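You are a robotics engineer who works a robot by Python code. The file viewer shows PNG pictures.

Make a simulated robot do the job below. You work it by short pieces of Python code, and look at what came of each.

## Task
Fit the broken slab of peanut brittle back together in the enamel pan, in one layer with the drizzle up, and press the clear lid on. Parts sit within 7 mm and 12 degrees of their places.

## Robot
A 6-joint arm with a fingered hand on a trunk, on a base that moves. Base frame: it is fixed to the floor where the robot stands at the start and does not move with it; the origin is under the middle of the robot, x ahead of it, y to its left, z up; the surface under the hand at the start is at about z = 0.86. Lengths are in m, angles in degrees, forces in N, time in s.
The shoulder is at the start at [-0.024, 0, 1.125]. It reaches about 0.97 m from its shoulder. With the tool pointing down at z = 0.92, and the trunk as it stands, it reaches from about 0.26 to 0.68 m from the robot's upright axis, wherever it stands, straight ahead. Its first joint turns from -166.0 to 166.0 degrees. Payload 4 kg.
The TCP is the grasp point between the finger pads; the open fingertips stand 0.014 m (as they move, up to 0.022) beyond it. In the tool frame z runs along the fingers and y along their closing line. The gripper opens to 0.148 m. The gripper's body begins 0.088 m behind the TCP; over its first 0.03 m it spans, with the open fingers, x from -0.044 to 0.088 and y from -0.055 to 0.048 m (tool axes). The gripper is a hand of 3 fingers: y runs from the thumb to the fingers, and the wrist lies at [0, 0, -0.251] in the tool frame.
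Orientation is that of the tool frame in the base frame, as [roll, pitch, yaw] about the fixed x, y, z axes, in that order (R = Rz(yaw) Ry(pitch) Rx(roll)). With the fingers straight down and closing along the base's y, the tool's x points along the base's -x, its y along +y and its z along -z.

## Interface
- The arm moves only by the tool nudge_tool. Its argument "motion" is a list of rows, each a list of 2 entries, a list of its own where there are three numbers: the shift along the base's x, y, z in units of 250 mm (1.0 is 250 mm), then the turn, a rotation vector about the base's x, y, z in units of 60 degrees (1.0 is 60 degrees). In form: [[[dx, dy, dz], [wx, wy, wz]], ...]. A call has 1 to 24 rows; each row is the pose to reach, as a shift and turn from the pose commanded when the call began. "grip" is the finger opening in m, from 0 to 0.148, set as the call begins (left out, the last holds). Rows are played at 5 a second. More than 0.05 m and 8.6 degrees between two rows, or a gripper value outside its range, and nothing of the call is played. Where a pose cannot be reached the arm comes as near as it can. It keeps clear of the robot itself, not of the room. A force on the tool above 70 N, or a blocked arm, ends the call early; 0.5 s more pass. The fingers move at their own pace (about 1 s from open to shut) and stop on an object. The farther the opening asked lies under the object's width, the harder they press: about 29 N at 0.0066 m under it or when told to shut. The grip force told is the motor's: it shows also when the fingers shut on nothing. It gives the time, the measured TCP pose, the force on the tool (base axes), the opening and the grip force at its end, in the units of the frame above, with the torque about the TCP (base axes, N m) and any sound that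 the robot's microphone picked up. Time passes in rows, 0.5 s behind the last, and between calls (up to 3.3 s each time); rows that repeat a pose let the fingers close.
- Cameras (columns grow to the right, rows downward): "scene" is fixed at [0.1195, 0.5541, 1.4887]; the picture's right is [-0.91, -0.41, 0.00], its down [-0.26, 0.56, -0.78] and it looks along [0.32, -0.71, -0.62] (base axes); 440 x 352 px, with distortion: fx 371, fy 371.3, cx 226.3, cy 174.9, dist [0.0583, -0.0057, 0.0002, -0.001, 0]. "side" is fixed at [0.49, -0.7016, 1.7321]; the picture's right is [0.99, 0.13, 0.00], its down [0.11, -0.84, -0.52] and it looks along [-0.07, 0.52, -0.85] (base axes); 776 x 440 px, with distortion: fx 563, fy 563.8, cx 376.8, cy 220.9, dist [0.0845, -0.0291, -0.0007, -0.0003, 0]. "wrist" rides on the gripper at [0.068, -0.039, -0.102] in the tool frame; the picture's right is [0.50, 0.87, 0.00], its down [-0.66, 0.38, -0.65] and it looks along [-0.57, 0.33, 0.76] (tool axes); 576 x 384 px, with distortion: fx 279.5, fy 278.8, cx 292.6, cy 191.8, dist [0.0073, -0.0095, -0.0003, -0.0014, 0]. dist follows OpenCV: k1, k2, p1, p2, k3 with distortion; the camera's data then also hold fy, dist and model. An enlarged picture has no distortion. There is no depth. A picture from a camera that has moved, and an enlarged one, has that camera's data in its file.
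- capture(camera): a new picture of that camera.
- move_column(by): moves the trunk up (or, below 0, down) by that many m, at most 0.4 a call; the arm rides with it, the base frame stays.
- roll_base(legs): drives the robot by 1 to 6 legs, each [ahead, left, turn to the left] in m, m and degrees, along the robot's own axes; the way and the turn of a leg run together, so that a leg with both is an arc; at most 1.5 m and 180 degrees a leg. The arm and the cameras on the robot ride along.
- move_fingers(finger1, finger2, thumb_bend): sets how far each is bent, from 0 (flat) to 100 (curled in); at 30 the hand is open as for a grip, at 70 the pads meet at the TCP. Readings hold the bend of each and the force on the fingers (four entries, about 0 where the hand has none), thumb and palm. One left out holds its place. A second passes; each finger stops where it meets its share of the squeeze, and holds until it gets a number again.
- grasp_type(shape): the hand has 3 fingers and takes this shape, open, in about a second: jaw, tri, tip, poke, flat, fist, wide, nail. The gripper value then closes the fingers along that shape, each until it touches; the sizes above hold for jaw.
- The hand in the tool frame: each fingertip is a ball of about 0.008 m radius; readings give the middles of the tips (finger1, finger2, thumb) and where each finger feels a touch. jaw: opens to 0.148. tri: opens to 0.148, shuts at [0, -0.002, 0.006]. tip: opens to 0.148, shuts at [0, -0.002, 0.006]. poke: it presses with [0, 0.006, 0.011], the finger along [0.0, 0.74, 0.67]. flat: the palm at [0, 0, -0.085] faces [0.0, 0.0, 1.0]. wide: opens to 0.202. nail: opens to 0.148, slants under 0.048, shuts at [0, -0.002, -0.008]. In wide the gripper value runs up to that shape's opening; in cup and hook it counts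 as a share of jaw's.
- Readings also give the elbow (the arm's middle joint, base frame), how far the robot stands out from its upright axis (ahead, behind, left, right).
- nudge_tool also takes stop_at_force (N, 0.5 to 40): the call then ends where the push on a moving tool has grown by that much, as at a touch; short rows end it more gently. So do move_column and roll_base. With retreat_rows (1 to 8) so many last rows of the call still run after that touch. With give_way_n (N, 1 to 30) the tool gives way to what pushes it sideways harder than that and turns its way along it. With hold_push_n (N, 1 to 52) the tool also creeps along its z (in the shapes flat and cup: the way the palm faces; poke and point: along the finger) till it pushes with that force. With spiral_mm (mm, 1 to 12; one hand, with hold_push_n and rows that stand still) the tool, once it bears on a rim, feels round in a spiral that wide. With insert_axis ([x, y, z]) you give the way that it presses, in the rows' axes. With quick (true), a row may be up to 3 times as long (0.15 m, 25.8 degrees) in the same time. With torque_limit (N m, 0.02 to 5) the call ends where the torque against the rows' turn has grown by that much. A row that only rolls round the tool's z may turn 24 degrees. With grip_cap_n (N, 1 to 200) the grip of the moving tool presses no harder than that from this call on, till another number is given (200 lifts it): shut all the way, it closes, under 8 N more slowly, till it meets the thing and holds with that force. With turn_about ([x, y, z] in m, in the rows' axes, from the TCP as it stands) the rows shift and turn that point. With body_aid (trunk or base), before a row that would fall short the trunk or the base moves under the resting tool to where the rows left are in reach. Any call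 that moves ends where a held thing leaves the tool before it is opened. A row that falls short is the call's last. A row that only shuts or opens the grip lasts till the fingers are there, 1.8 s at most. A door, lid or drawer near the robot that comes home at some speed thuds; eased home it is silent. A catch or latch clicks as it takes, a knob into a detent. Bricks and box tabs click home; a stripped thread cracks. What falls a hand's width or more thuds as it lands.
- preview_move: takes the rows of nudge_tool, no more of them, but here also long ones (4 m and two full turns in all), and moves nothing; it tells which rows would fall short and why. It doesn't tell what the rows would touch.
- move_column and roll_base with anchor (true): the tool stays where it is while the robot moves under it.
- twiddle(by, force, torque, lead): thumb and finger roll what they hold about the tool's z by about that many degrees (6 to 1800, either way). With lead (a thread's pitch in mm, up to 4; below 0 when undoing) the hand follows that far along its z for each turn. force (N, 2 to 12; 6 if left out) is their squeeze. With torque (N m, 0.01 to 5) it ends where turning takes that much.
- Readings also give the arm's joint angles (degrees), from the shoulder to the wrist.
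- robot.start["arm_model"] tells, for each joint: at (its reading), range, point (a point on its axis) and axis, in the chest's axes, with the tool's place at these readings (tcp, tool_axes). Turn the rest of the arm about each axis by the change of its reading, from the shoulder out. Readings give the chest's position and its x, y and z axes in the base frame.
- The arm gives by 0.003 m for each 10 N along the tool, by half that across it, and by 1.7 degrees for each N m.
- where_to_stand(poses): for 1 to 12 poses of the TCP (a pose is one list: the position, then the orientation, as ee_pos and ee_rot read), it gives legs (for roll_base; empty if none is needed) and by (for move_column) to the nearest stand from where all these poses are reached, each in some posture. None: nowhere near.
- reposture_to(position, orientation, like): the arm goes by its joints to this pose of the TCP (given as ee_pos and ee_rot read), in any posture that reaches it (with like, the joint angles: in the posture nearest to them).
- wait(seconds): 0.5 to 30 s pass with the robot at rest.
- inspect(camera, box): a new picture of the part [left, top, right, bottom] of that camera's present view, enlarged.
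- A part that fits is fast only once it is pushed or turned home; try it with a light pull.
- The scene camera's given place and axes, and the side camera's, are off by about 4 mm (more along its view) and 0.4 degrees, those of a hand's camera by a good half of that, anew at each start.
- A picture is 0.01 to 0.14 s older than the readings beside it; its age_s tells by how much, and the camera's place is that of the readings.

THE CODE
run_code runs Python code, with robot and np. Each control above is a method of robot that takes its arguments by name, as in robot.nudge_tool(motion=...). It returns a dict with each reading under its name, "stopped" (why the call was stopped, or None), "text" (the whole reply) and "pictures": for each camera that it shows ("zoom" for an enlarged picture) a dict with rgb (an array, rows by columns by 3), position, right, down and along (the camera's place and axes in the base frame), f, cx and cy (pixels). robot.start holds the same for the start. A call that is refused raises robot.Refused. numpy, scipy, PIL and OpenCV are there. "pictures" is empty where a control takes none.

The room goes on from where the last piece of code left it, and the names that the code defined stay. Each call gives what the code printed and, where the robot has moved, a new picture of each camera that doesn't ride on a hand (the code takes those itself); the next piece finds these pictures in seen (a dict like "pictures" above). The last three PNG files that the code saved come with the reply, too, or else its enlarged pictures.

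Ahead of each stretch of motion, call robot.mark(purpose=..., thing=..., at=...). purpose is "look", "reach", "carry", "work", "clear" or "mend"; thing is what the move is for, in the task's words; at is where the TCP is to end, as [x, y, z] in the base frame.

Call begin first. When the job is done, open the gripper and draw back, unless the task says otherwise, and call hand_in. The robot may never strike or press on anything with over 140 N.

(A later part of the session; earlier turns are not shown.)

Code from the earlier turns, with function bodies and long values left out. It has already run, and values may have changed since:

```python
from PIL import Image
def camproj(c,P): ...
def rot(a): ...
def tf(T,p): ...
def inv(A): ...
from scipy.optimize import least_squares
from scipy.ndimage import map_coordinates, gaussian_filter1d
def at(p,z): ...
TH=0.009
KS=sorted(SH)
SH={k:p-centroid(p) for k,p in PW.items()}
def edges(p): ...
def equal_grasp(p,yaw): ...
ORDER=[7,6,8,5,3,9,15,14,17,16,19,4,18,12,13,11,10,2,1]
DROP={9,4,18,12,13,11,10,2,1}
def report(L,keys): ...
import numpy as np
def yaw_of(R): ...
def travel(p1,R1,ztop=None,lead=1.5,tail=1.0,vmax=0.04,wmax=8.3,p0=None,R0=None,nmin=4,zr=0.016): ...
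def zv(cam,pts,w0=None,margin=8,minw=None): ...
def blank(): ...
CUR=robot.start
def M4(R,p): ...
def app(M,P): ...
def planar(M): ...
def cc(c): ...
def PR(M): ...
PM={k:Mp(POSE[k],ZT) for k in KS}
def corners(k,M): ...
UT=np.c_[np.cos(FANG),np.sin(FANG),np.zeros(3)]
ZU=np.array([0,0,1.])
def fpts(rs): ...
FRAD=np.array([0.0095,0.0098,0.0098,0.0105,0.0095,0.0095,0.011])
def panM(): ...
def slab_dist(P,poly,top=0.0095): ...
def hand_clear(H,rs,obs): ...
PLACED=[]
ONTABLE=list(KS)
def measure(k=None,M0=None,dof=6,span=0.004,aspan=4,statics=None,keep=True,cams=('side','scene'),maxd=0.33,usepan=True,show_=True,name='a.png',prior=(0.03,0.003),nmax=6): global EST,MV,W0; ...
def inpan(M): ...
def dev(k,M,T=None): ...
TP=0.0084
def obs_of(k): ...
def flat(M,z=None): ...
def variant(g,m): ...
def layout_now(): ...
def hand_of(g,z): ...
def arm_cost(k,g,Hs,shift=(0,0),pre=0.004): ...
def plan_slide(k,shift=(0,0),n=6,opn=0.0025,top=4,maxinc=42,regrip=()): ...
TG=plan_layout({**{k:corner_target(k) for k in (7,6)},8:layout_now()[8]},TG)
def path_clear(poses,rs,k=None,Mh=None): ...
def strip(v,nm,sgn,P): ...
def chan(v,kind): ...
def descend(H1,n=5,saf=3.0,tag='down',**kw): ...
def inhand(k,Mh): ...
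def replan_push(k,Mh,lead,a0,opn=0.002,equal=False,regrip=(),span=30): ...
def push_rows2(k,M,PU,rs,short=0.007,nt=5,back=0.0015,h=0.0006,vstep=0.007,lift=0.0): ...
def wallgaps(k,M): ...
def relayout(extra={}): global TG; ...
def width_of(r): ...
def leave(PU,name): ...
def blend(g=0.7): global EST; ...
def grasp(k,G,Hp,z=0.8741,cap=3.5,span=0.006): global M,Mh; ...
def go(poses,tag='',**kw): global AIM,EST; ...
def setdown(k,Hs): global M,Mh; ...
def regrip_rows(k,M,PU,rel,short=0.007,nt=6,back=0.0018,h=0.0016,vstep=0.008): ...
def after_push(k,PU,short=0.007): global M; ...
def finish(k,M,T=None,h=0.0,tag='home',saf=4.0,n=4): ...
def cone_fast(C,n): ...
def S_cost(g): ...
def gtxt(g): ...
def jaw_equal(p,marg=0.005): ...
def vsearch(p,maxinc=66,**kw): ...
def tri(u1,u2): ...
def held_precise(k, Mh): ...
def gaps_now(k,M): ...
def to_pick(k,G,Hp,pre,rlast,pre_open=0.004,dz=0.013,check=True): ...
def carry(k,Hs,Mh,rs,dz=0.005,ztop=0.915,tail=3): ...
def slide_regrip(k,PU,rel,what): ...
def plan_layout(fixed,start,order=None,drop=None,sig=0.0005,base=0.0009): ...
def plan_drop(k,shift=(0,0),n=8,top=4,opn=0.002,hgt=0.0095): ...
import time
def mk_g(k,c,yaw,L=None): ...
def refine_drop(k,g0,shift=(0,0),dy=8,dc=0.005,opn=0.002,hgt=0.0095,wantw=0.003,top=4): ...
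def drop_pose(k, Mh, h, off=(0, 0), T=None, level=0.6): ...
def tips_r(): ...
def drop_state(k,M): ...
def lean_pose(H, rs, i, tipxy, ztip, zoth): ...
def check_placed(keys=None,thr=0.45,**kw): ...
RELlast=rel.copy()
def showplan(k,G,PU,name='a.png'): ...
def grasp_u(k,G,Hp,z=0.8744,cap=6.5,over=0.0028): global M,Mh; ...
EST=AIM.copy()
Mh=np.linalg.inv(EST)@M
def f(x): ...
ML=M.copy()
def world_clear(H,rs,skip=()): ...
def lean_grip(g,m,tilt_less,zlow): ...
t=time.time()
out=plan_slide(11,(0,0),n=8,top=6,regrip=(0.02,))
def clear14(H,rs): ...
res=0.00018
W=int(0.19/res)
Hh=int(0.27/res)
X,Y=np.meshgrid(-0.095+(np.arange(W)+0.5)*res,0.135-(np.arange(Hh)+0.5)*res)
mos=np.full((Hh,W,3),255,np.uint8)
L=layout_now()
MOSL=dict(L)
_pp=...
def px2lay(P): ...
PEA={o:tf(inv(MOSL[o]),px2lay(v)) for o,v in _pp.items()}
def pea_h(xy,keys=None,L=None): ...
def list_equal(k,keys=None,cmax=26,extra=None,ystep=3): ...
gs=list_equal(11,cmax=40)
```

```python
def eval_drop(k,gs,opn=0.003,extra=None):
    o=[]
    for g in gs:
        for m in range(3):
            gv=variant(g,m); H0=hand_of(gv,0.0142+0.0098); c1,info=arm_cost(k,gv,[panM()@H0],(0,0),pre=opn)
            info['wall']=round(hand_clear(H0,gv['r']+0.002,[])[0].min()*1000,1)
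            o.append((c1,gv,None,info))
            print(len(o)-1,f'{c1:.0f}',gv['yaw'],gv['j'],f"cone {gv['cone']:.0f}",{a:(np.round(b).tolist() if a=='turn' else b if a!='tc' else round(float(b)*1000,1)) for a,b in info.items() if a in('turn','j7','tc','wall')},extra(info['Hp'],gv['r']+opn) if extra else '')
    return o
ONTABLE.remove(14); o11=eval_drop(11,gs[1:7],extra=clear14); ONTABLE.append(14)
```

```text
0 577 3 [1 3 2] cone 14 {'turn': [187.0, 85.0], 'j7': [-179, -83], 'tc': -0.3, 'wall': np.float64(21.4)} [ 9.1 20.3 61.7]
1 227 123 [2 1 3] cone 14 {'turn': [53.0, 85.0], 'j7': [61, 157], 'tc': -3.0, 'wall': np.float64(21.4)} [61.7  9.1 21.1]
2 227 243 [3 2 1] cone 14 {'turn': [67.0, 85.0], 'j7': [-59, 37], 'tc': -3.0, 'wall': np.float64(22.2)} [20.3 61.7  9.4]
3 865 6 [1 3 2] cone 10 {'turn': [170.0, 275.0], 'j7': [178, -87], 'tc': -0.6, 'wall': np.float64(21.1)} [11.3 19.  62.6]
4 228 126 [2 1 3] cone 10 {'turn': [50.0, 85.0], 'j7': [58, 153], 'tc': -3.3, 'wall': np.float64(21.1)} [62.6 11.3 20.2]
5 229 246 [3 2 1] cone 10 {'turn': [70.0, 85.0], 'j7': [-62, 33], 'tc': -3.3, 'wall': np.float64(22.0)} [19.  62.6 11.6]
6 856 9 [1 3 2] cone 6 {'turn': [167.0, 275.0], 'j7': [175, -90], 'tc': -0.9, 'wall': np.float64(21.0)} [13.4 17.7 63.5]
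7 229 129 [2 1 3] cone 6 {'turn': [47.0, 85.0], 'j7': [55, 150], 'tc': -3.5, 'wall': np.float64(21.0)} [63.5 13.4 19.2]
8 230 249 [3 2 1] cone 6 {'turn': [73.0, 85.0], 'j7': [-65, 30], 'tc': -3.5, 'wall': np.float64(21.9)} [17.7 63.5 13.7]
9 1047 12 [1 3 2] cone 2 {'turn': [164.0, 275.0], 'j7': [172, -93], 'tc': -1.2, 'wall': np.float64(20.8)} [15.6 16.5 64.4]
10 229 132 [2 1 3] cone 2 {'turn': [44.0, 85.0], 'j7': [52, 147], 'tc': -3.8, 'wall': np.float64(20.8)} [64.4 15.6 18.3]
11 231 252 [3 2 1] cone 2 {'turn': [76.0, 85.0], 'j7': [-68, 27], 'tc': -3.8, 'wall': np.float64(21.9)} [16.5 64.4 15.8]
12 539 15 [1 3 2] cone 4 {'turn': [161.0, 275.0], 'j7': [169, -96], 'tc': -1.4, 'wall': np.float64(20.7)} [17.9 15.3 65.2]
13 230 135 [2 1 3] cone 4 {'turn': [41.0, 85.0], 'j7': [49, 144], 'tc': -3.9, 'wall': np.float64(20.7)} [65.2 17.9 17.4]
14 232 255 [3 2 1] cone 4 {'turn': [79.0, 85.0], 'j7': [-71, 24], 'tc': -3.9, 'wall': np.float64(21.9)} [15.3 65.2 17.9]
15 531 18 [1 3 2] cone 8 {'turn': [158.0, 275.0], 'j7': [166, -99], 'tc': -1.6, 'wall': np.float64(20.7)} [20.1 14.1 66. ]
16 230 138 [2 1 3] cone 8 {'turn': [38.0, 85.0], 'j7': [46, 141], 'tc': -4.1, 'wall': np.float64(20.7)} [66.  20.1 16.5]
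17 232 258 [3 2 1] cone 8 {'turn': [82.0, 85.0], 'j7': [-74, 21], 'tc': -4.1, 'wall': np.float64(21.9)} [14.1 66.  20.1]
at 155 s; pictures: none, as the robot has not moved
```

```python
LC=np.array([(0.592,-0.259),(0.79,-0.261),(0.801,0.021),(0.602,0.024)]); LV={}
ims=[]
for cam in ('side','scene'):
    row=[]
    for i,q in enumerate(LC):
        v=zv(cam,np.array([[q[0]+a,q[1]+b,z] for a in(-0.025,0.025) for b in (-0.025,0.025) for z in (0.86,0.875)])); LV[cam,i]=v
        im=np.clip(255*(v['rgb']/255.)**0.75,0,255).astype(np.uint8); row.append(im); print(cam,i,im.shape)
    ims.append(row)
Image.fromarray(np.vstack([np.hstack([x[:440,:776] for x in ims[0][:2]]),np.hstack([x[:440,:776] for x in ims[0][2:]])])).save('a.png')
Image.fromarray(np.vstack([np.hstack([x[:350,:440] for x in ims[1][:2]]),np.hstack([x[:350,:440] for x in ims[1][2:]])])).save('b.png')
print([ (j['range']) for j in robot.start['arm_model']['joints']] if 'joints' in robot.start['arm_model'] else robot.start['arm_model'])
```

```text
side 0 (443, 776, 3)
side 1 (443, 776, 3)
side 2 (443, 776, 3)
side 3 (443, 776, 3)
scene 0 (351, 440, 3)
scene 1 (351, 440, 3)
scene 2 (351, 440, 3)
scene 3 (351, 440, 3)
{'at': [44.8, -5.13, 0.0, 117.69, 6.05, 62.16, -137.38], 'range': [[-164.0, 164.0], [-84.0, 118.0], [0.0, 0.0], [2.0, 147.0], [-164.0, 164.0], [-115.0, 115.0], [-172.0, 172.0]], 'point': [[0.03, 0.0, -0.1675], [0.03, 0.0, 0.0], [0.0229, 0.0071, 0.1119], [0.0331, -0.0031, 0.3763], [0.1159, -0.0853, 0.369], [0.2699, -0.2382, 0.2788], [0.2792, -0.2382, 0.2094]], 'axis': [[0.0, 0.0, -1.0], [0.7046, 0.7096, 0.0], [0.0, 0.0, 0.0], [0.7046, 0.7096, 0.0], [0.6553, -0.6507, -0.3837], [0.7294, 0.6772, 0.0973], [0.1323, 0.0, -0.9912]], 'slides': [False, False, False, False, False, False, False], 'tcp': [0.3031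, -0.2383, 0.0303], 'tool_axes': [[-0.9912, -0.0001, -0.1323], [-0.0001, 1.0, 0.0], [0.1323, 0.0, -0.9912]]}
at 155 s; pictures: a.png, b.png
```

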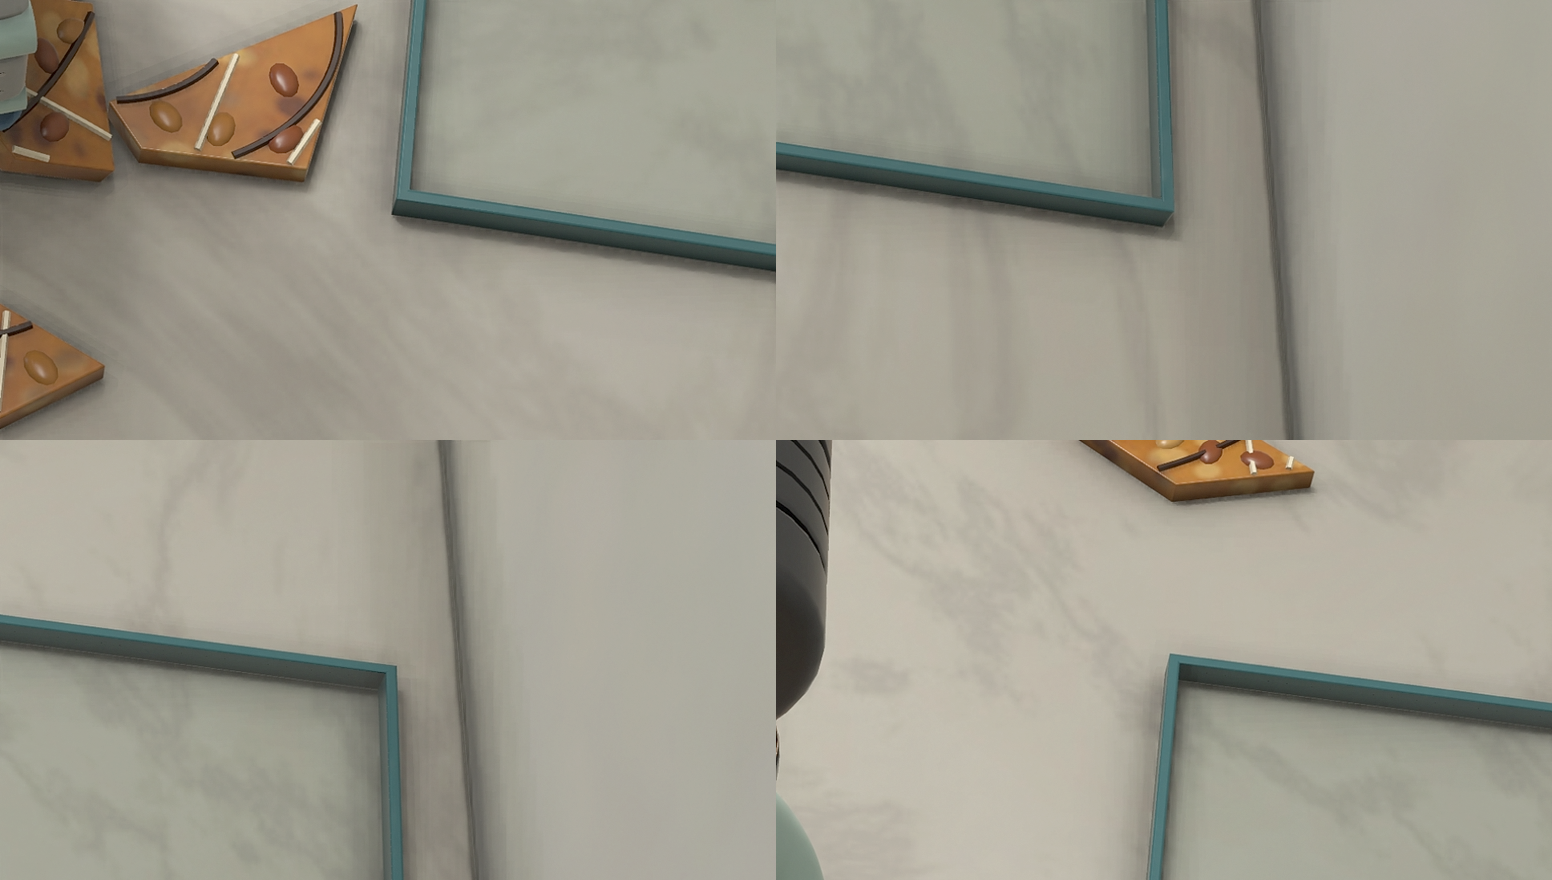

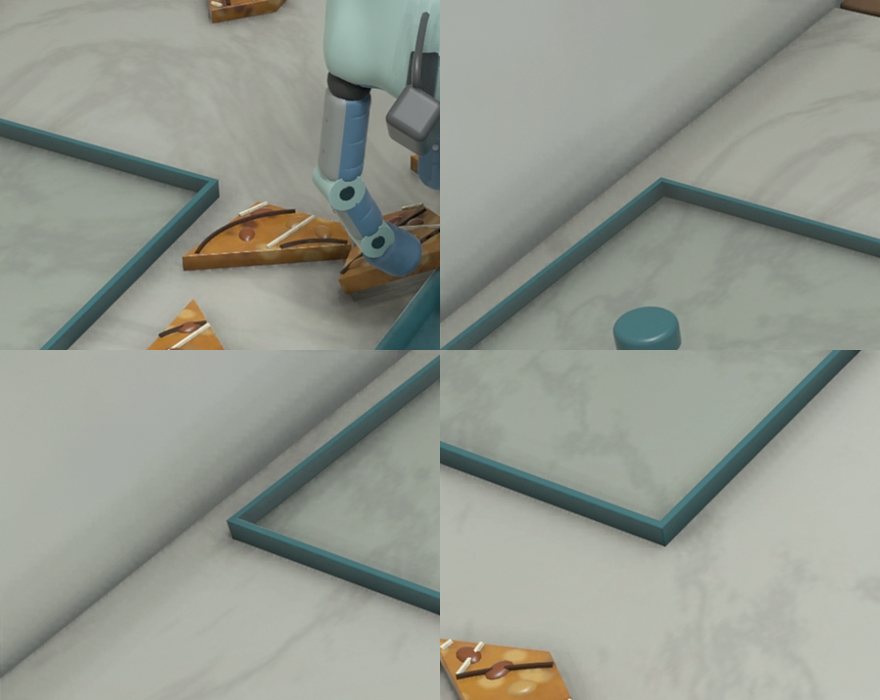

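```python
SG=np.array([(-1,-1),(1,-1),(1,1),(-1,1)])
obl=[('side',0,1,(396,199)),('side',0,0,(392,214)),('side',1,1,(397,210)),('side',1,0,(387,226)),('side',2,1,(397,226)),('side',3,1,(394,214)),('scene',0,1,(218,180)),('scene',0,0,(218,196)),('scene',1,1,(221,178)),('scene',2,1,(227,171)),('scene',2,0,(231,187)),('scene',3,1,(225,179)),('scene',3,0,(225,195))]
def lidpt(x,i,top): return np.r_[rot(x[2])@(SG[i]*x[3:5])+x[:2],x[6] if top else x[5]]
s=least_squares(lambda x:np.concatenate([camproj(cc(LV[c,i]),lidpt(x,i,t))-u for c,i,t,u in obl]),[0.696,-0.118,-0.035,0.099,0.14,0.8607,0.872],x_scale=0.001); LID=s.x; print(np.round(s.x*1000,2),np.round(s.fun,1))
LIDP=np.array([lidpt(LID,i,1)[:2] for i in range(4)]); print(np.round(LIDP*1000,1))
def lid_clear(H,rs): return np.round((slab_dist(app(H,fpts(np.broadcast_to(rs,3)))-[0,0,0.8607],LIDP,LID[6]-0.8607)-FRAD).min(1)*1000,1)
for i in (1,2,4,5,3,15): c,g,_,info=o11[i]; print(i,lid_clear(info['Hp'],g['r']+0.003),lid_clear(info['Hp'],g['r']),np.round(app(info['Hp'],fpts(g['r']+0.003))[int(np.where(g['j']==2)[0][0])]*1000,1).tolist())
```

```text
[ 696.52 -116.8   -33.39   99.48  139.3   860.9   870.3 ] [ 0.5 -0.5 -0.2 -0.7  0.8  1.3 -0.1 -0.4 -1.5  0.5 -1.1  0.7  0.   0.2
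  1.1 -0.1 -0.5 -0.6 -0.8 -0.5  0.6  0.1 -2.9 -0.6  0.6  0.5]
[[ 592.5 -252.7]
 [ 791.3 -259.3]
 [ 800.6   19.1]
 [ 601.8   25.7]]
1 [-1.2 50.6 49.6] [ 0.7 48.9 48.2] [[582.4, -231.7, 870.6], [587.4, -232.0, 876.7], [592.3, -232.2, 882.7], [597.3, -232.4, 888.8], [600.7, -232.5, 899.1], [604.2, -232.7, 909.4], [607.7, -232.8, 919.7]]
2 [49.6 -1.2 50.6] [48.2  0.7 48.9] [[582.4, -231.7, 870.6], [587.4, -232.0, 876.7], [592.3, -232.2, 882.7], [597.3, -232.4, 888.8], [600.7, -232.5, 899.1], [604.2, -232.7, 909.4], [607.7, -232.8, 919.7]]
4 [-1.5 48.5 50.4] [ 0.4 46.8 48.8] [[582.9, -229.5, 870.6], [587.8, -229.4, 876.7], [592.8, -229.4, 882.7], [597.8, -229.4, 888.7], [601.3, -229.3, 899.0], [604.7, -229.3, 909.3], [608.2, -229.3, 919.6]]
5 [50.4 -1.5 48.5] [48.8  0.4 46.8] [[582.9, -229.5, 870.6], [587.8, -229.4, 876.7], [592.8, -229.4, 882.7], [597.8, -229.4, 888.7], [601.3, -229.3, 899.0], [604.7, -229.3, 909.3], [608.2, -229.3, 919.6]]
3 [48.5 50.4  0.9] [46.8 48.8  3. ] [[582.9, -229.5, 870.6], [585.2, -229.5, 877.5], [587.5, -229.4, 884.4], [589.9, -229.4, 891.2], [596.1, -229.4, 900.2], [602.4, -229.3, 909.2], [608.6, -229.3, 918.1]]
15 [40.  53.3 -0.4] [38.8 51.2  2. ] [[584.4, -220.6, 870.6], [586.7, -220.1, 877.5], [589.0, -219.6, 884.4], [591.3, -219.1, 891.2], [597.4, -217.7, 900.2], [603.5, -216.4, 909.1], [609.6, -215.0, 918.1]]
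at 155 s; pictures: none, as the robot has not moved
```

```python
k=11; _,G,_,info=o11[2]; Hp=info['Hp'].copy(); Hp[0,3]-=0.0005
AIM=EST.copy()
p1,R1=PR(Hp); poses=travel(p1+[0,0,0.014],R1,ztop=0.926,lead=1.2,tail=2,zr=0.011); r1=G['r']+0.0022
print(len(poses),np.round(p1,4),yaw_of(R1))
for H in [EST]+[M4(R,p) for p,R in poses]: print(np.round(H[:3,3]*1000),clear14(H,tips_r()),clear14(H,r1),clear14(H,(r1+tips_r())/2),lid_clear(H,r1).min())
```

```text
13 [ 0.5495 -0.2303  0.8753] 147.4995772306948
[ 453. -201.  912.] [15.4  9.3 11. ] [27.7  3.3 18.8] [21.6  5.3 14.5] 114.2
[ 452. -202.  918.] [18.5 15.  13. ] [30.5  7.9 21.2] [24.5 10.7 16.7] 118.5
[ 454. -202.  925.] [23.2 21.7 15.3] [35.  15.4 21.9] [29.  18.  18.1] 121.1
[ 462. -204.  926.] [24.7 26.1 12.5] [36.3 21.3 15. ] [30.3 23.5 12.9] 117.4
[ 474. -208.  926.] [26.3 33.8 13.3] [36.8 28.2  9. ] [31.2 31.  10.8] 102.6
[ 487. -212.  926.] [29.1 41.8 18.2] [37.5 34.9 12.9] [32.7 38.4 15.5] 88.7
[ 499. -216.  926.] [32.8 49.8 23.7] [38.4 41.5 18.5] [34.8 45.5 21.1] 75.9
[ 512. -219.  926.] [37.1 60.3 29.3] [39.7 48.1 24.4] [37.7 53.7 26.8] 64.4
[ 524. -223.  926.] [41.5 72.4 35. ] [41.6 56.4 30.6] [41.2 64.  32.8] 54.8
[ 537. -227.  926.] [45.9 84.9 40.9] [44.3 66.1 36.9] [45.1 75.2 38.9] 47.4
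[ 546. -229.  925.] [49.2 94.1 44.9] [46.2 73.5 41.4] [47.6 83.6 43.1] 43.0
[ 549. -230.  914.] [41.8 92.5 36.7] [37.9 70.1 33.2] [39.8 81.1 34.6] 31.1
[ 549. -230.  896.] [31.1 87.2 23.6] [26.5 63.4 18.5] [28.8 75.3 20.5] 14.9
[ 549. -230.  889.] [28.2 86.  19.8] [23.5 61.8 13.8] [25.9 73.9 16.3] 9.2
at 155 s; pictures: none, as the robot has not moved
```

```python
robot.mark(purpose='reach',thing='piece of brittle (11), which blocks the fallen piece',at=[float(x) for x in Hp[:3,3]])
go(poses,'over',grip=width_of(r1[0]),grip_cap_n=40)
M=measure(k,PM[k],dof=3,span=0.002,aspan=2); print(np.round((M-PM[k])[:3,3]*1000,2)); PM[k]=M
```

```text
over t 157.7 pos [0.5482, -0.2311, 0.8894] rot [179.8, 0.0, 147.4] F [0.4, 0.2, 0.3] w 0.0435 gf 0.1 bend [58.0, 58.0, 58.0] r [30.1 29.1 30.3] z [5.8 5.7 6.8] ff [0.0, 0.0, 0.0, 0.0, 0.0, 0.0] j7 -59.2 
hand [ 548.89 -230.28  889.5 ] yaw 147.58 tilt [ 0.18 -0.11] | -aim [-0.59  0.04  0.18] [ 0.18 -0.11  0.08] | -read [ 0.7 -0.3  0.1] | st [14, 10, 19] n 9+[4, 7] res 0.03/0.24 sd [0.1  0.09 0.1 ]
 piece 11: ztop 869.13 tilt [0. 0.] sd [0.15 0.1  0.09]
[0.12 0.01 0.  ]
at 158 s; pictures: scene, side, a.png
```

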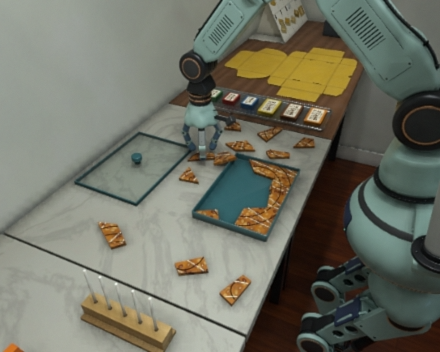

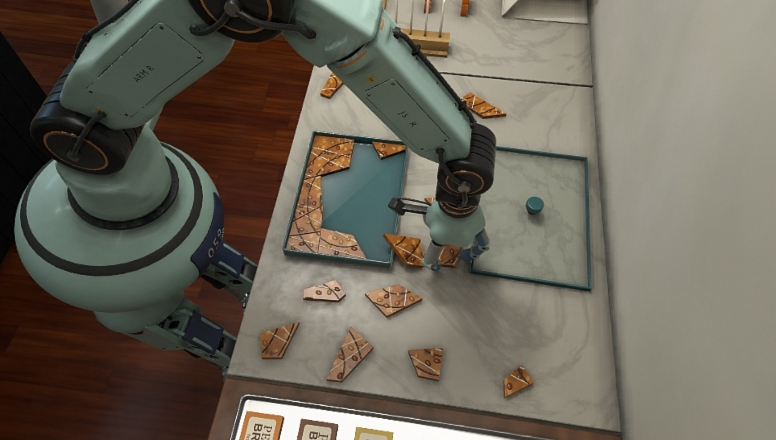

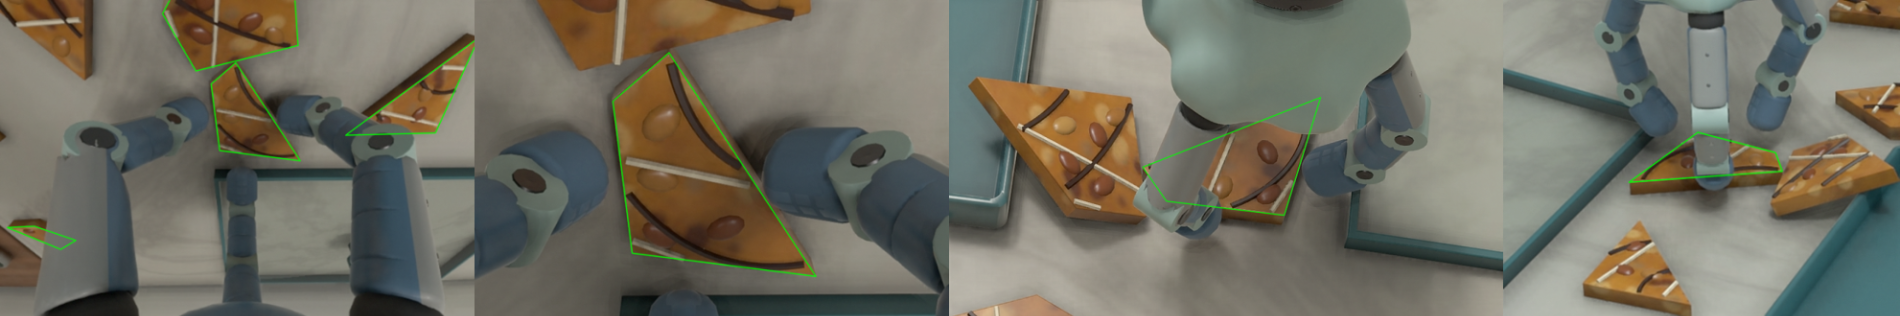

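```python
def grasp2(k,G,Hp,z=0.8745,cap=2.4,zmax=0.8759,saf=4.0):
    global M,Mh
    H1=Hp.copy(); H1[2,3]=z; blend()
    descend(H1,n=5,saf=saf); measure(show_=False); print('touch',CUR.get('touch'))
    if EST[2,3]>zmax: print('TOO HIGH'); blank(); return False
    close(k,G,cap); return True
def close(k,G,cap=2.4):
    global M,Mh,EST,AIM
    E,A=EST.copy(),AIM.copy(); go([PR(EST)]*3,'close',grip=max(0,width_of(G['r'][0]-0.008)),grip_cap_n=cap)
    M=measure(k,PM[k],span=0.004,aspan=6); Mh=np.linalg.inv(EST)@M; inhand(k,Mh); print('shift',np.round((M-PM[k])[:3,3]*1000,2),np.round(np.degrees(planar(M)[0]-planar(PM[k])[0]),1)); AIM=A
grasp2(k,G,Hp)
```

```text
down t 158.9 pos [0.5478, -0.2311, 0.8755] rot [179.8, 0.1, 147.4] F [0.2, 0.0, 2.0] w 0.044 gf 0.1 bend [58.0, 58.0, 58.0] r [30.1 29.1 30.3] z [5.8 5.7 6.8] ff [1.3, 0.1, 0.0, 0.0, 0.0, 0.1] j7 -59.2 
hand [ 549.1  -230.32  875.43] yaw 147.60 tilt [ 0.24 -0.17] | -aim [-0.38  0.    0.93] [ 0.24 -0.17  0.1 ] | -read [ 1.  -0.7  0. ] | st [11, 10, 19] n 11+[0, 0] res 0.03/0.12 sd [0.1  0.06 0.11]
touch [[0.0259, 0.0141, 0.0146], None, None]
close t 160.1 pos [0.5479, -0.2312, 0.8756] rot [179.7, 0.1, 147.4] F [1.7, 0.0, 1.2] w 0.0336 gf 2.5 bend [59.0, 61.0, 61.0] r [27.2 25.8 23.5] z [5.7 6.5 5.9] ff [3.6, 3.1, 0.1, 0.0, 1.7, 0.0] j7 -59.3 
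hand [ 549.28 -230.52  875.58] yaw 147.61 tilt [ 0.27 -0.18] | -aim [ 0.18 -0.19  0.15] [ 0.03 -0.02  0.01] | -read [ 1.2 -0.8 -0.1] | st [10, 19] n 9+[4, 8] res 0.03/0.17 sd [0.12 0.13 0.13]
 piece 11: ztop 869.14 tilt [-0.69 -0.12] sd [0.45 0.29 0.21 0.14 0.12 0.11]
in hand [5.97 4.21 6.47] [1.7904e+02 1.0000e-02 1.5191e+02] tips (array([4.89, 7.17, 6.71]), array([ 1.05, -0.12,  0.11]))
shift [-1.81  1.86  0.01] -3.8
at 160 s; pictures: scene, side, a.png
```

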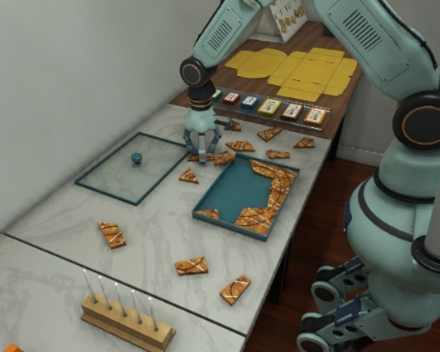

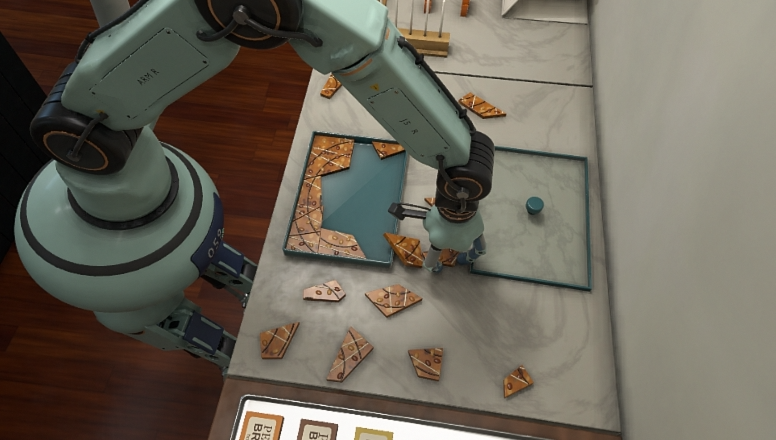

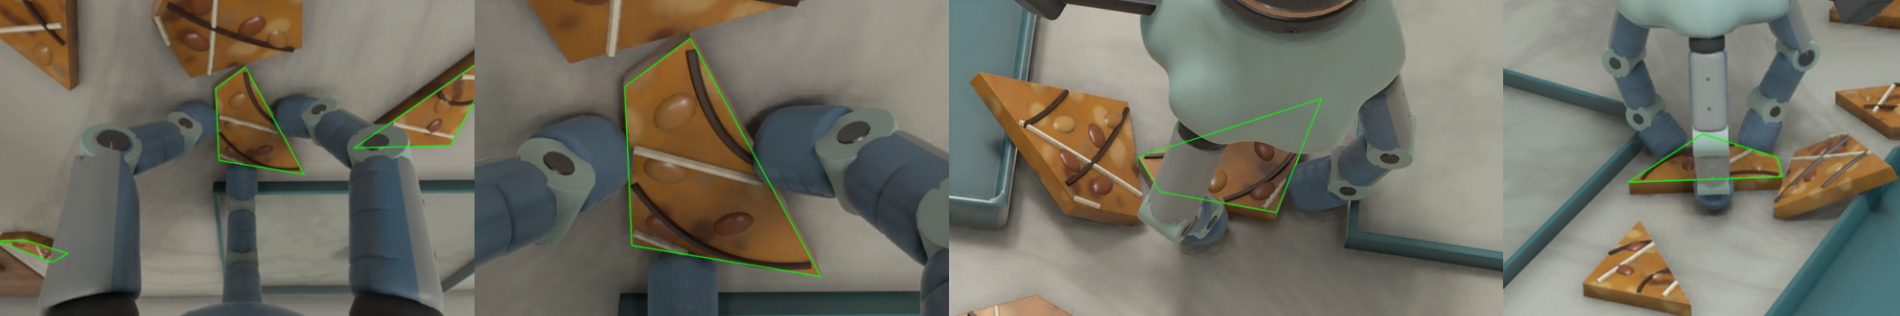

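```python
robot.mark(purpose='carry',thing='piece of brittle (11) into the pan',at=[0.347,-0.185,0.889])
blend(0.4); p0,R0=PR(EST); go([(p0+[0.001,0,0.003],R0),(p0+[0.002,0,0.009],R0)],'lift')
Mh0=Mh.copy(); M=measure(k,lambda E:E@Mh); Mh=np.linalg.inv(EST)@M; inhand(k,Mh); print(CUR.get('touch'))
```

```text
lift t 161.0 pos [0.5505, -0.2311, 0.8849] rot [179.8, 0.1, 147.4] F [-0.6, -0.6, -0.3] w 0.0337 gf 2.3 bend [59.0, 61.0, 61.0] r [27.2 24.2 23.5] z [5.7 6.4 5.9] ff [2.7, 2.3, 0.0, 0.0, 1.6, 0.0] j7 -59.2 
hand [ 551.83 -230.48  883.96] yaw 147.55 tilt [ 0.23 -0.26] | -aim [ 0.43 -0.07  0.03] [ 0.12 -0.19  0.01] | -read [ 1.3 -0.5 -0.3] | st [14, 10, 19] n 10+[4, 8] res 0.04/0.39 sd [0.11 0.13 0.12]
 piece 11: ztop 877.67 tilt [-0.64 -0.06] sd [0.47 0.29 0.27 0.14 0.12 0.12]
in hand [5.98 4.11 6.3 ] [ 1.7911e+02 -1.3000e-01  1.5209e+02] tips (array([4.93, 5.99, 6.65]), array([ 0.83, -0.13, -0.03]))
[[0.0187, 0.0112, 0.0058], [-0.0164, 0.0109, 0.0055], [0.0031, -0.0183, 0.0053]]
at 161 s; pictures: scene, side, a.png
```

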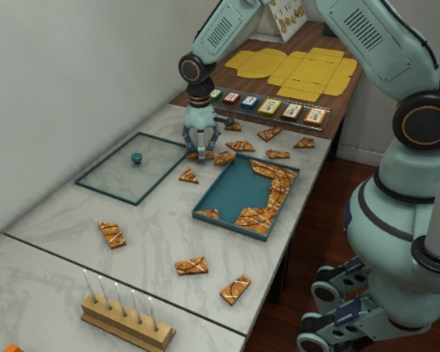

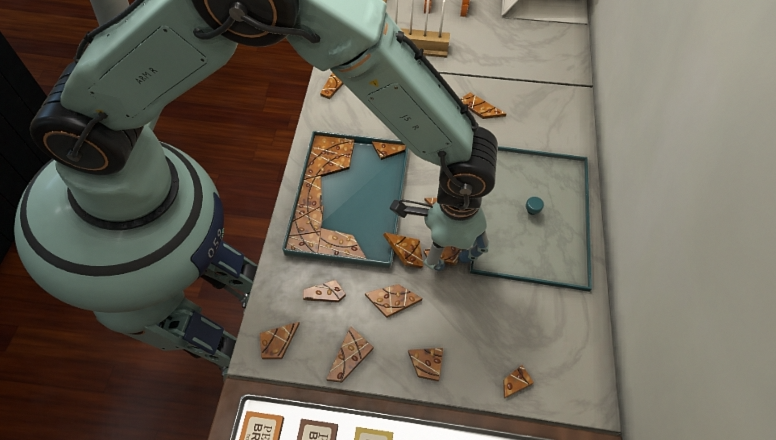

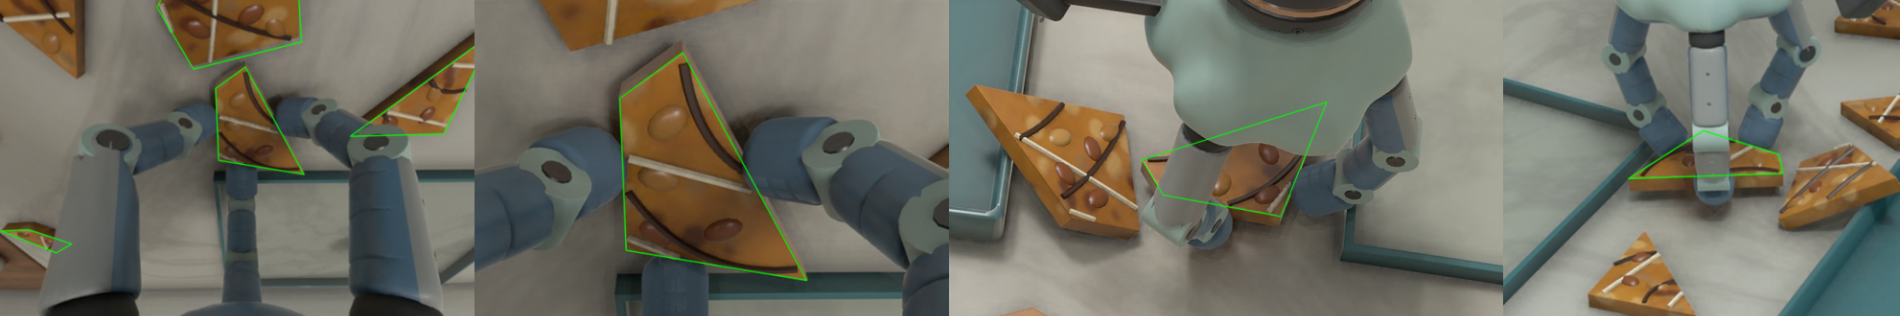

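```python
rs=tips_r(); OFF=np.array([-0.0007,-0.0006]); Hs=drop_pose(k,Mh,0.0015,off=OFF); blend(0.4)
p1,R1=PR(Hs); p0,R0=PR(EST); path=travel(p1+[0,0,0.005],R1,ztop=0.928,lead=1.9,tail=3,p0=p0,R0=R0,zr=0.013)
def piece14(H):
    q=SH[k]; q=np.vstack([q+(np.roll(q,-1,0)-q)*u for u in np.arange(0,1,0.125)]); Pq=app(np.linalg.inv(ML)@H@Mh,at(q,-TP))+[0,0,TH]; return round(slab_dist(Pq,SH[14],TH+0.003).min()*1000)
print(len(path),path_clear(path,rs,k,Mh),[(piece14(M4(R,p)),int(clear14(M4(R,p),rs).min())) for p,R in path])
assert min(min(piece14(M4(R,p)),clear14(M4(R,p),rs).min()) for p,R in path)>4
robot.mark(purpose='carry',thing='piece of brittle (11) into the pan',at=[float(x) for x in p1]); ONTABLE.remove(k)
go(path,'carry')
M=measure(k,lambda E:E@Mh); Mh=np.linalg.inv(EST)@M; inhand(k,Mh); zb,bz=drop_state(k,M)
```

```text
17 [52 52 53 43 33 31 31 31 31 31 32 44 50 50 47 35 28] [(6, 20), (23, 33), (34, 43), (29, 37), (21, 27), (14, 18), (11, 11), (11, 17), (10, 11), (14, 23), (19, 44), (36, 66), (52, 80), (57, 84), (56, 83), (48, 76), (43, 73)]
carry t 164.9 pos [0.3364, -0.1859, 0.8927] rot [179.8, 0.1, 66.6] F [-0.2, -0.2, -0.7] w 0.034 gf 2.9 bend [59.0, 60.0, 61.0] r [27.9 25.8 23.5] z [6.  6.2 5.9] ff [2.7, 1.9, 0.0, 0.0, 1.6, 0.1] j7 32.8 
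hand [ 336.87 -185.16  893.67] yaw 66.65 tilt [-0.07 -0.22] | -aim [-0.98  1.7  -0.48] [-0.03  0.32  0.  ] | -read [-0.  -0.5  0.3] | st [9, 15, 8, 12, 14, 13] n 19+[4, 7] res 0.03/0.14 sd [0.09 0.13 0.17]
 piece 11: ztop 887.29 tilt [0.35 0.32] sd [0.56 0.6  0.16 0.1  0.13 0.18]
in hand [6.17 4.15 6.4 ] [179.5   -0.47 151.34] tips (array([5.55, 7.45, 6.66]), array([0.46, 0.39, 0.2 ]))
dev [ 0.22 -2.45  0.76] underside over tops [6.2 6.2 5.9 5.5] tips over tops [6.7 6.7 6.6] 
  gaps ({3: np.float64(3.66), 9: np.float64(0.3), 15: np.float64(2.86)}, {}) hand to wall 27.1
at 165 s; pictures: scene, side, a.png
```

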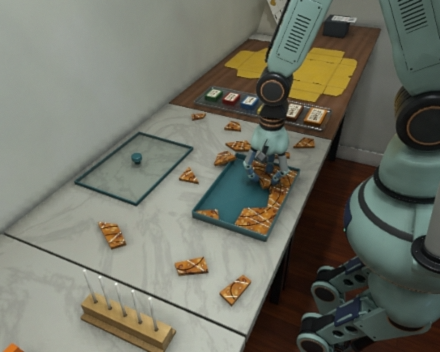

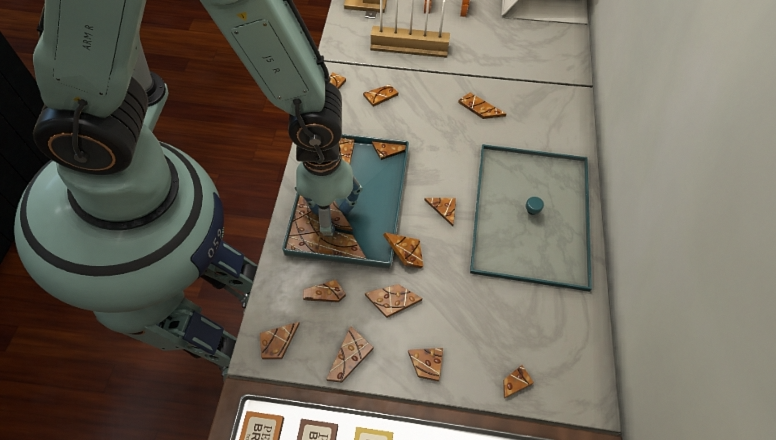

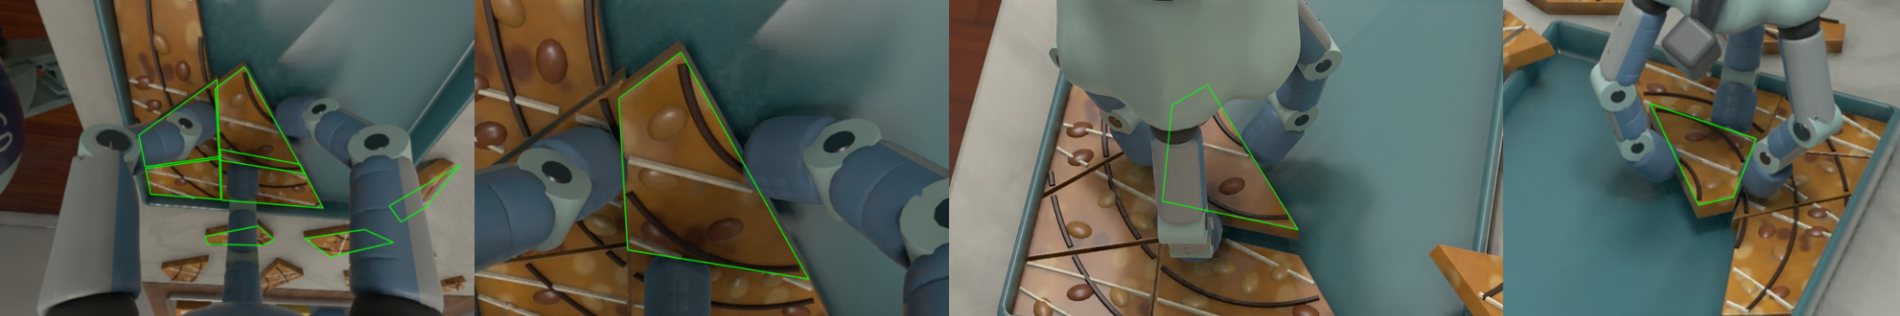

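```python
def lineup(k,h=0.001,off=(0,0),g=0.6,n=4,saf=2.5,level=0.3,T=None):
    global M,Mh
    Hs=drop_pose(k,Mh,h,off=off,level=level,T=T); blend(g); descend(Hs,n=n,saf=saf,tag='line up')
    M=measure(k,lambda E:E@Mh,span=0.001,aspan=1); Mh=np.linalg.inv(EST)@M; inhand(k,Mh); print('touch',CUR.get('touch')); return drop_state(k,M)
zb,bz=lineup(k,0.0008,off=(-0.0006,-0.0004))
```

```text
line up t 165.8 pos [0.337, -0.1879, 0.8888] rot [179.9, 0.1, 65.8] F [0.8, 0.9, 0.1] w 0.034 gf 1.5 bend [59.0, 60.0, 61.0] r [27.9 25.8 23.5] z [6.  6.2 5.9] ff [2.7, 2.3, 0.0, 0.0, 1.5, 0.0] j7 33.4 
hand [ 337.55 -186.32  889.52] yaw 65.83 tilt [-0.09 -0.16] | -aim [-0.08  0.81  0.93] [ 0.03 -0.   -0.05] | -read [0.2 0.3 0.9] | st [9, 15, 8, 12, 14, 13] n 19+[4, 8] res 0.04/0.20 sd [0.1  0.14 0.18]
 piece 11: ztop 882.72 tilt [1.38 0.34] sd [0.37 0.55 0.21 0.11 0.13 0.17]
in hand [6.34 4.25 6.81] [179.63  -1.51 150.91] tips (array([5.36, 7.56, 6.78]), array([0.62, 1.34, 0.52]))
touch [[0.019, 0.0111, 0.0055], [-0.0171, 0.011, 0.0092], [0.0026, -0.018, 0.0058]]
dev [-0.68 -1.32  0.38] underside over tops [2.3 2.1 0.9 0.5] tips over tops [2.6 2.6 2.4] 
  gaps ({9: np.float64(1.27), 15: np.float64(1.95)}, {}) hand to wall 23.6
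at 166 s; pictures: scene, side, a.png
```

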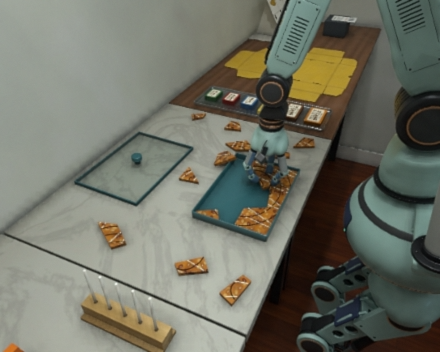

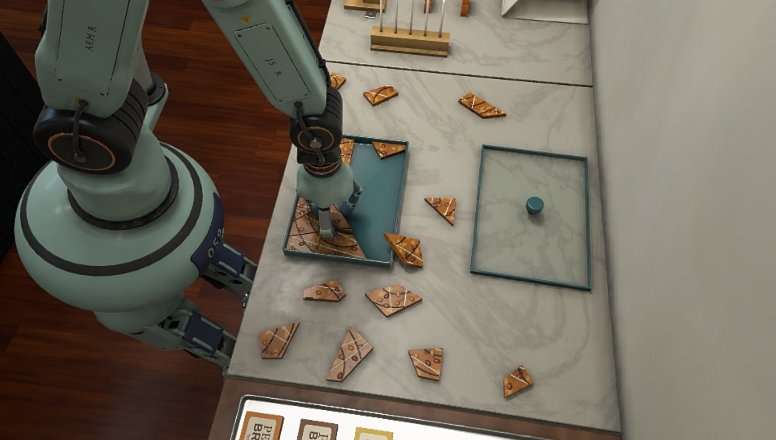

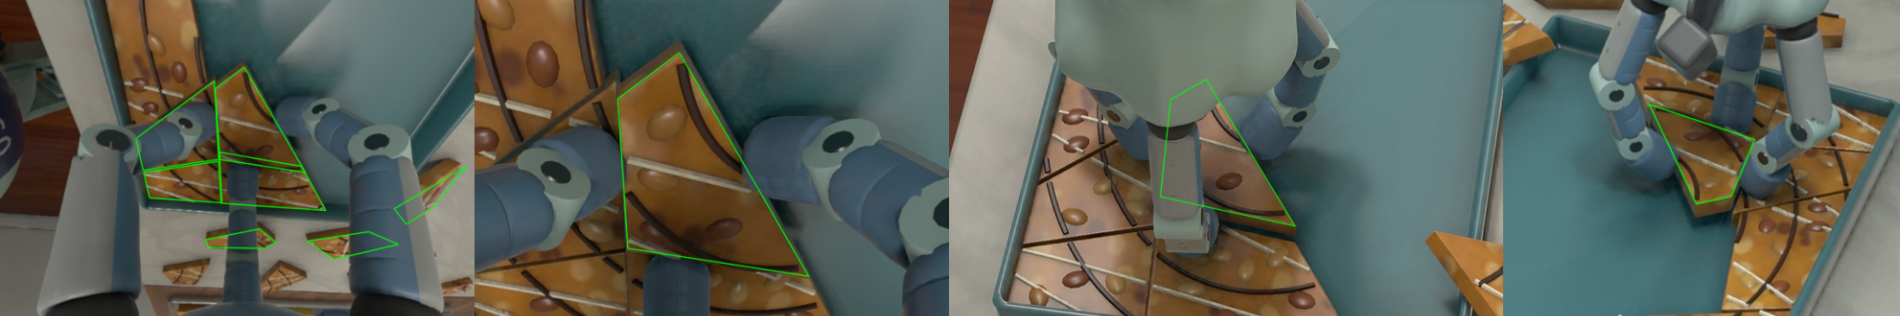

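```python
def release(k,opn=0.003,cap=40):
    global M,RELlast
    M9=M.copy(); r=tips_r(); RELlast=np.full(3,max(r.max()+opn*0.6,r.mean()+opn))
    go([PR(EST)],'release',grip=width_of(RELlast[0]),grip_cap_n=cap)
    M=measure(k,flat(M9),span=0.002,aspan=3); print(dev(k,M),'moved',np.round(dev(k,M)-dev(k,M9),2),gaps_now(k,M),CUR.get('touch'))
release(k,0.004)
```

```text
release t 166.8 pos [0.3372, -0.188, 0.8889] rot [179.8, 0.0, 65.8] F [-1.1, -0.4, 0.3] w 0.0446 gf 0.0 bend [57.0, 58.0, 58.0] r [31.9 30.2 31.4] z [5.2 5.7 6. ] ff [0.0, 0.1, 0.0, 0.1, 0.0, 0.0] j7 33.3 
hand [ 337.69 -186.55  889.43] yaw 65.84 tilt [-0.09 -0.21] | -aim [ 0.14 -0.23 -0.09] [ 0.01 -0.05  0.01] | -read [ 0.2 -0.   0.6] | st [9, 15, 8, 12, 14, 13] n 21+[5, 8] res 0.04/0.23 sd [0.08 0.11 0.14]
 piece 11: ztop 873.15 tilt [-0.27  0.3 ] sd [0.26 0.35 0.13 0.08 0.1  0.11]
[-0.24 -1.47 -1.93] moved [ 0.44 -0.15 -2.31] ({9: np.float64(0.6), 15: np.float64(1.1)}, {}) None
at 167 s; pictures: scene, side, a.png
```

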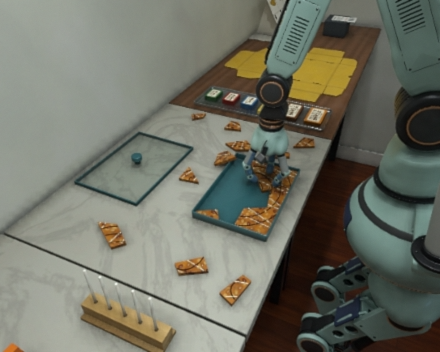

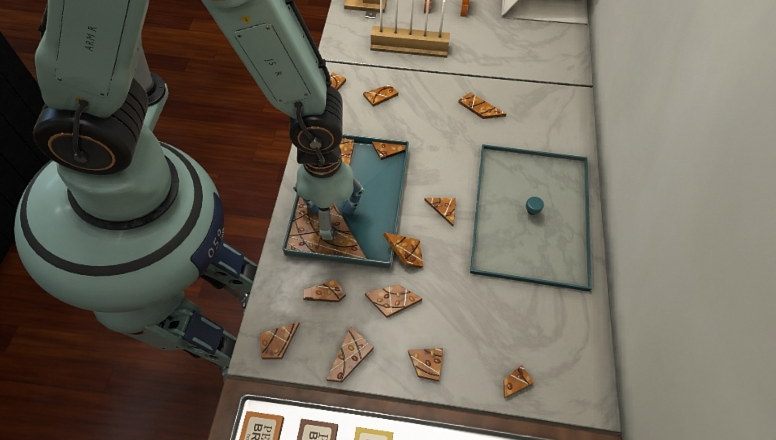

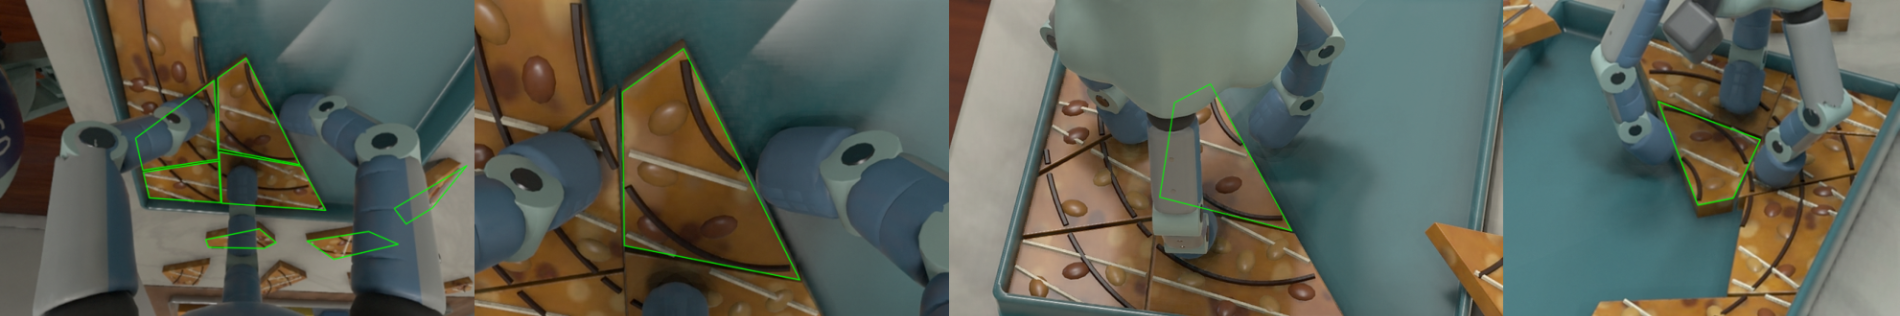

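```python
M=measure(k,flat(M),dof=3,span=0.001,aspan=1,show_=False); PM[k]=flat(M); print(dev(k,M),gaps_now(k,M)); blank()
L=layout_now(); fx={o:L[o] for o in PLACED}
for nm,T in (('as is',inpan(M)),('planned',TG[k])):
    T2=plan_layout({**fx,k:tuple(T)},L); print(nm); report(T2,[14,17,4,13,10,2,1])
```

```text
hand [ 337.74 -186.58  889.39] yaw 65.82 tilt [-0.09 -0.19] | -aim [ 0.19 -0.27 -0.13] [ 0.   -0.03 -0.02] | -read [ 0.2 -0.   0.5] | st [9, 15, 8, 12, 14, 13] n 21+[5, 8] res 0.04/0.27 sd [0.08 0.1  0.14]
 piece 11: ztop 873.00 tilt [0. 0.] sd [0.13 0.07 0.07]
[-0.31 -1.38 -1.91] ({9: np.float64(0.66), 15: np.float64(1.03)}, {})
as is
14 dev [0.8 0.5] 0.6 {15: 1.7, 17: 0.6, 0: 0.5, 11: 1.9}
17 dev [0.  1.2] 0.4 {2: 1.5, 11: 1.6, 14: 0.6, 16: 1.3, 0: 0.7}
4 dev [0.1 0.4] 0.7 {1: 1.1, 10: 1.6, 12: 1.4, 19: 2.0, 16: 1.3, 0: 1.0, 2: 3.7}
13 dev [ 0.1 -1.4] -0.1 {1: 2.9, 3: 1.1, 5: 1.3, 9: 1.9, 10: 1.4, 11: 2.1, 12: 1.8}
10 dev [0.  0.3] 0.1 {1: 1.6, 4: 1.6, 12: 1.4, 13: 1.4}
2 dev [-0.1  0.9] -0.1 {1: 1.6, 11: 1.5, 17: 1.5, 16: 1.6, 4: 3.7}
1 dev [-0.1  0.5] -0.1 {11: 1.0, 2: 1.6, 4: 1.1, 10: 1.6, 13: 2.9, 16: 1.6}
planned
14 dev [0.7 0.6] 0.7 {15: 1.6, 17: 0.4, 0: 0.4, 11: 1.6}
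17 dev [-0.1  1.5] 0.5 {2: 1.5, 11: 1.9, 14: 0.4, 16: 1.0, 0: 0.6}
4 dev [0.5 1.6] 0.5 {1: 1.6, 10: 1.8, 12: 1.6, 19: 2.5, 16: 1.4, 0: 1.4, 2: 3.4}
13 dev [ 0.1 -1.3] -0.1 {1: 3.1, 3: 1.2, 5: 1.4, 9: 1.8, 10: 1.5, 11: 2.6, 12: 1.9}
10 dev [-0.1  0.5] -0.1 {1: 1.5, 4: 1.8, 12: 1.4, 13: 1.5}
2 dev [0.2 1.6] 0.3 {1: 1.4, 11: 1.8, 17: 1.5, 16: 1.8, 4: 3.4}
1 dev [0.8 1.6] 0.0 {11: 1.7, 2: 1.4, 4: 1.6, 10: 1.5, 13: 3.1, 16: 2.4}
at 167 s; pictures: z.png
```

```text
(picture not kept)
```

```python
def nudge_rows(k,M,i,edge,push,dt=0.0,ztip=0.002,zoth=TP+0.0055,gap=0.0105,reff=0.0076,dirv=None):
    iP=np.linalg.inv(panM()); H=iP@EST; rs=tips_r(); B=app(H,UT*rs[:,None]+ZU*0.006); p=tf(inpan(M),SH[k]); e,n,Ln=edges(p)
    t=(B[i,:2]-p[edge])@e[edge]+dt; q=p[edge]+e[edge]*t; g0=(B[i,:2]-p[edge])@n[edge]; d=-n[edge] if dirv is None else np.array(dirv)/np.linalg.norm(dirv)
    Hs=[lean_pose(H,rs,i,(B[i,:2]+q+n[edge]*max(gap,g0))/2,TP+0.0025,zoth-0.0005)[0]]
    for z in (0.0075,0.004,ztip): Hs.append(lean_pose(H,rs,i,q+n[edge]*gap,z,zoth)[0])
    Hs.append(lean_pose(H,rs,i,q+n[edge]*reff,ztip,zoth)[0]); H2,th=lean_pose(H,rs,i,q+n[edge]*reff+d*push,ztip,zoth); Hs.append(H2)
    print('lean',round(th),'at',np.round(q*1000,1),'of',round(t*1000),round(Ln[edge]*1000),'clear',[np.round([x.min()*1000 for x in hand_clear(h,rs,obs_of(k))],1).tolist() for h in Hs])
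    return [PR(panM()@h) for h in Hs],d
rows,d=nudge_rows(k,M,0,3,0.0018,dt=0.004)
print(np.round(tf(inpan(M),SH[k])*1000,1))
```

```text
lean 15 at [ 9.5 42.2] of 49 81 clear [[25.4, 3.6], [25.6, 4.1], [26.1, 4.1], [26.5, 4.2], [24.2, 4.2], [22.7, 4.2]]
[[ 27.8  15.7]
 [ 41.2  27.3]
 [ 38.4  74.3]
 [-18.4  82.3]]
at 167 s; pictures: none, as the robot has not moved
```

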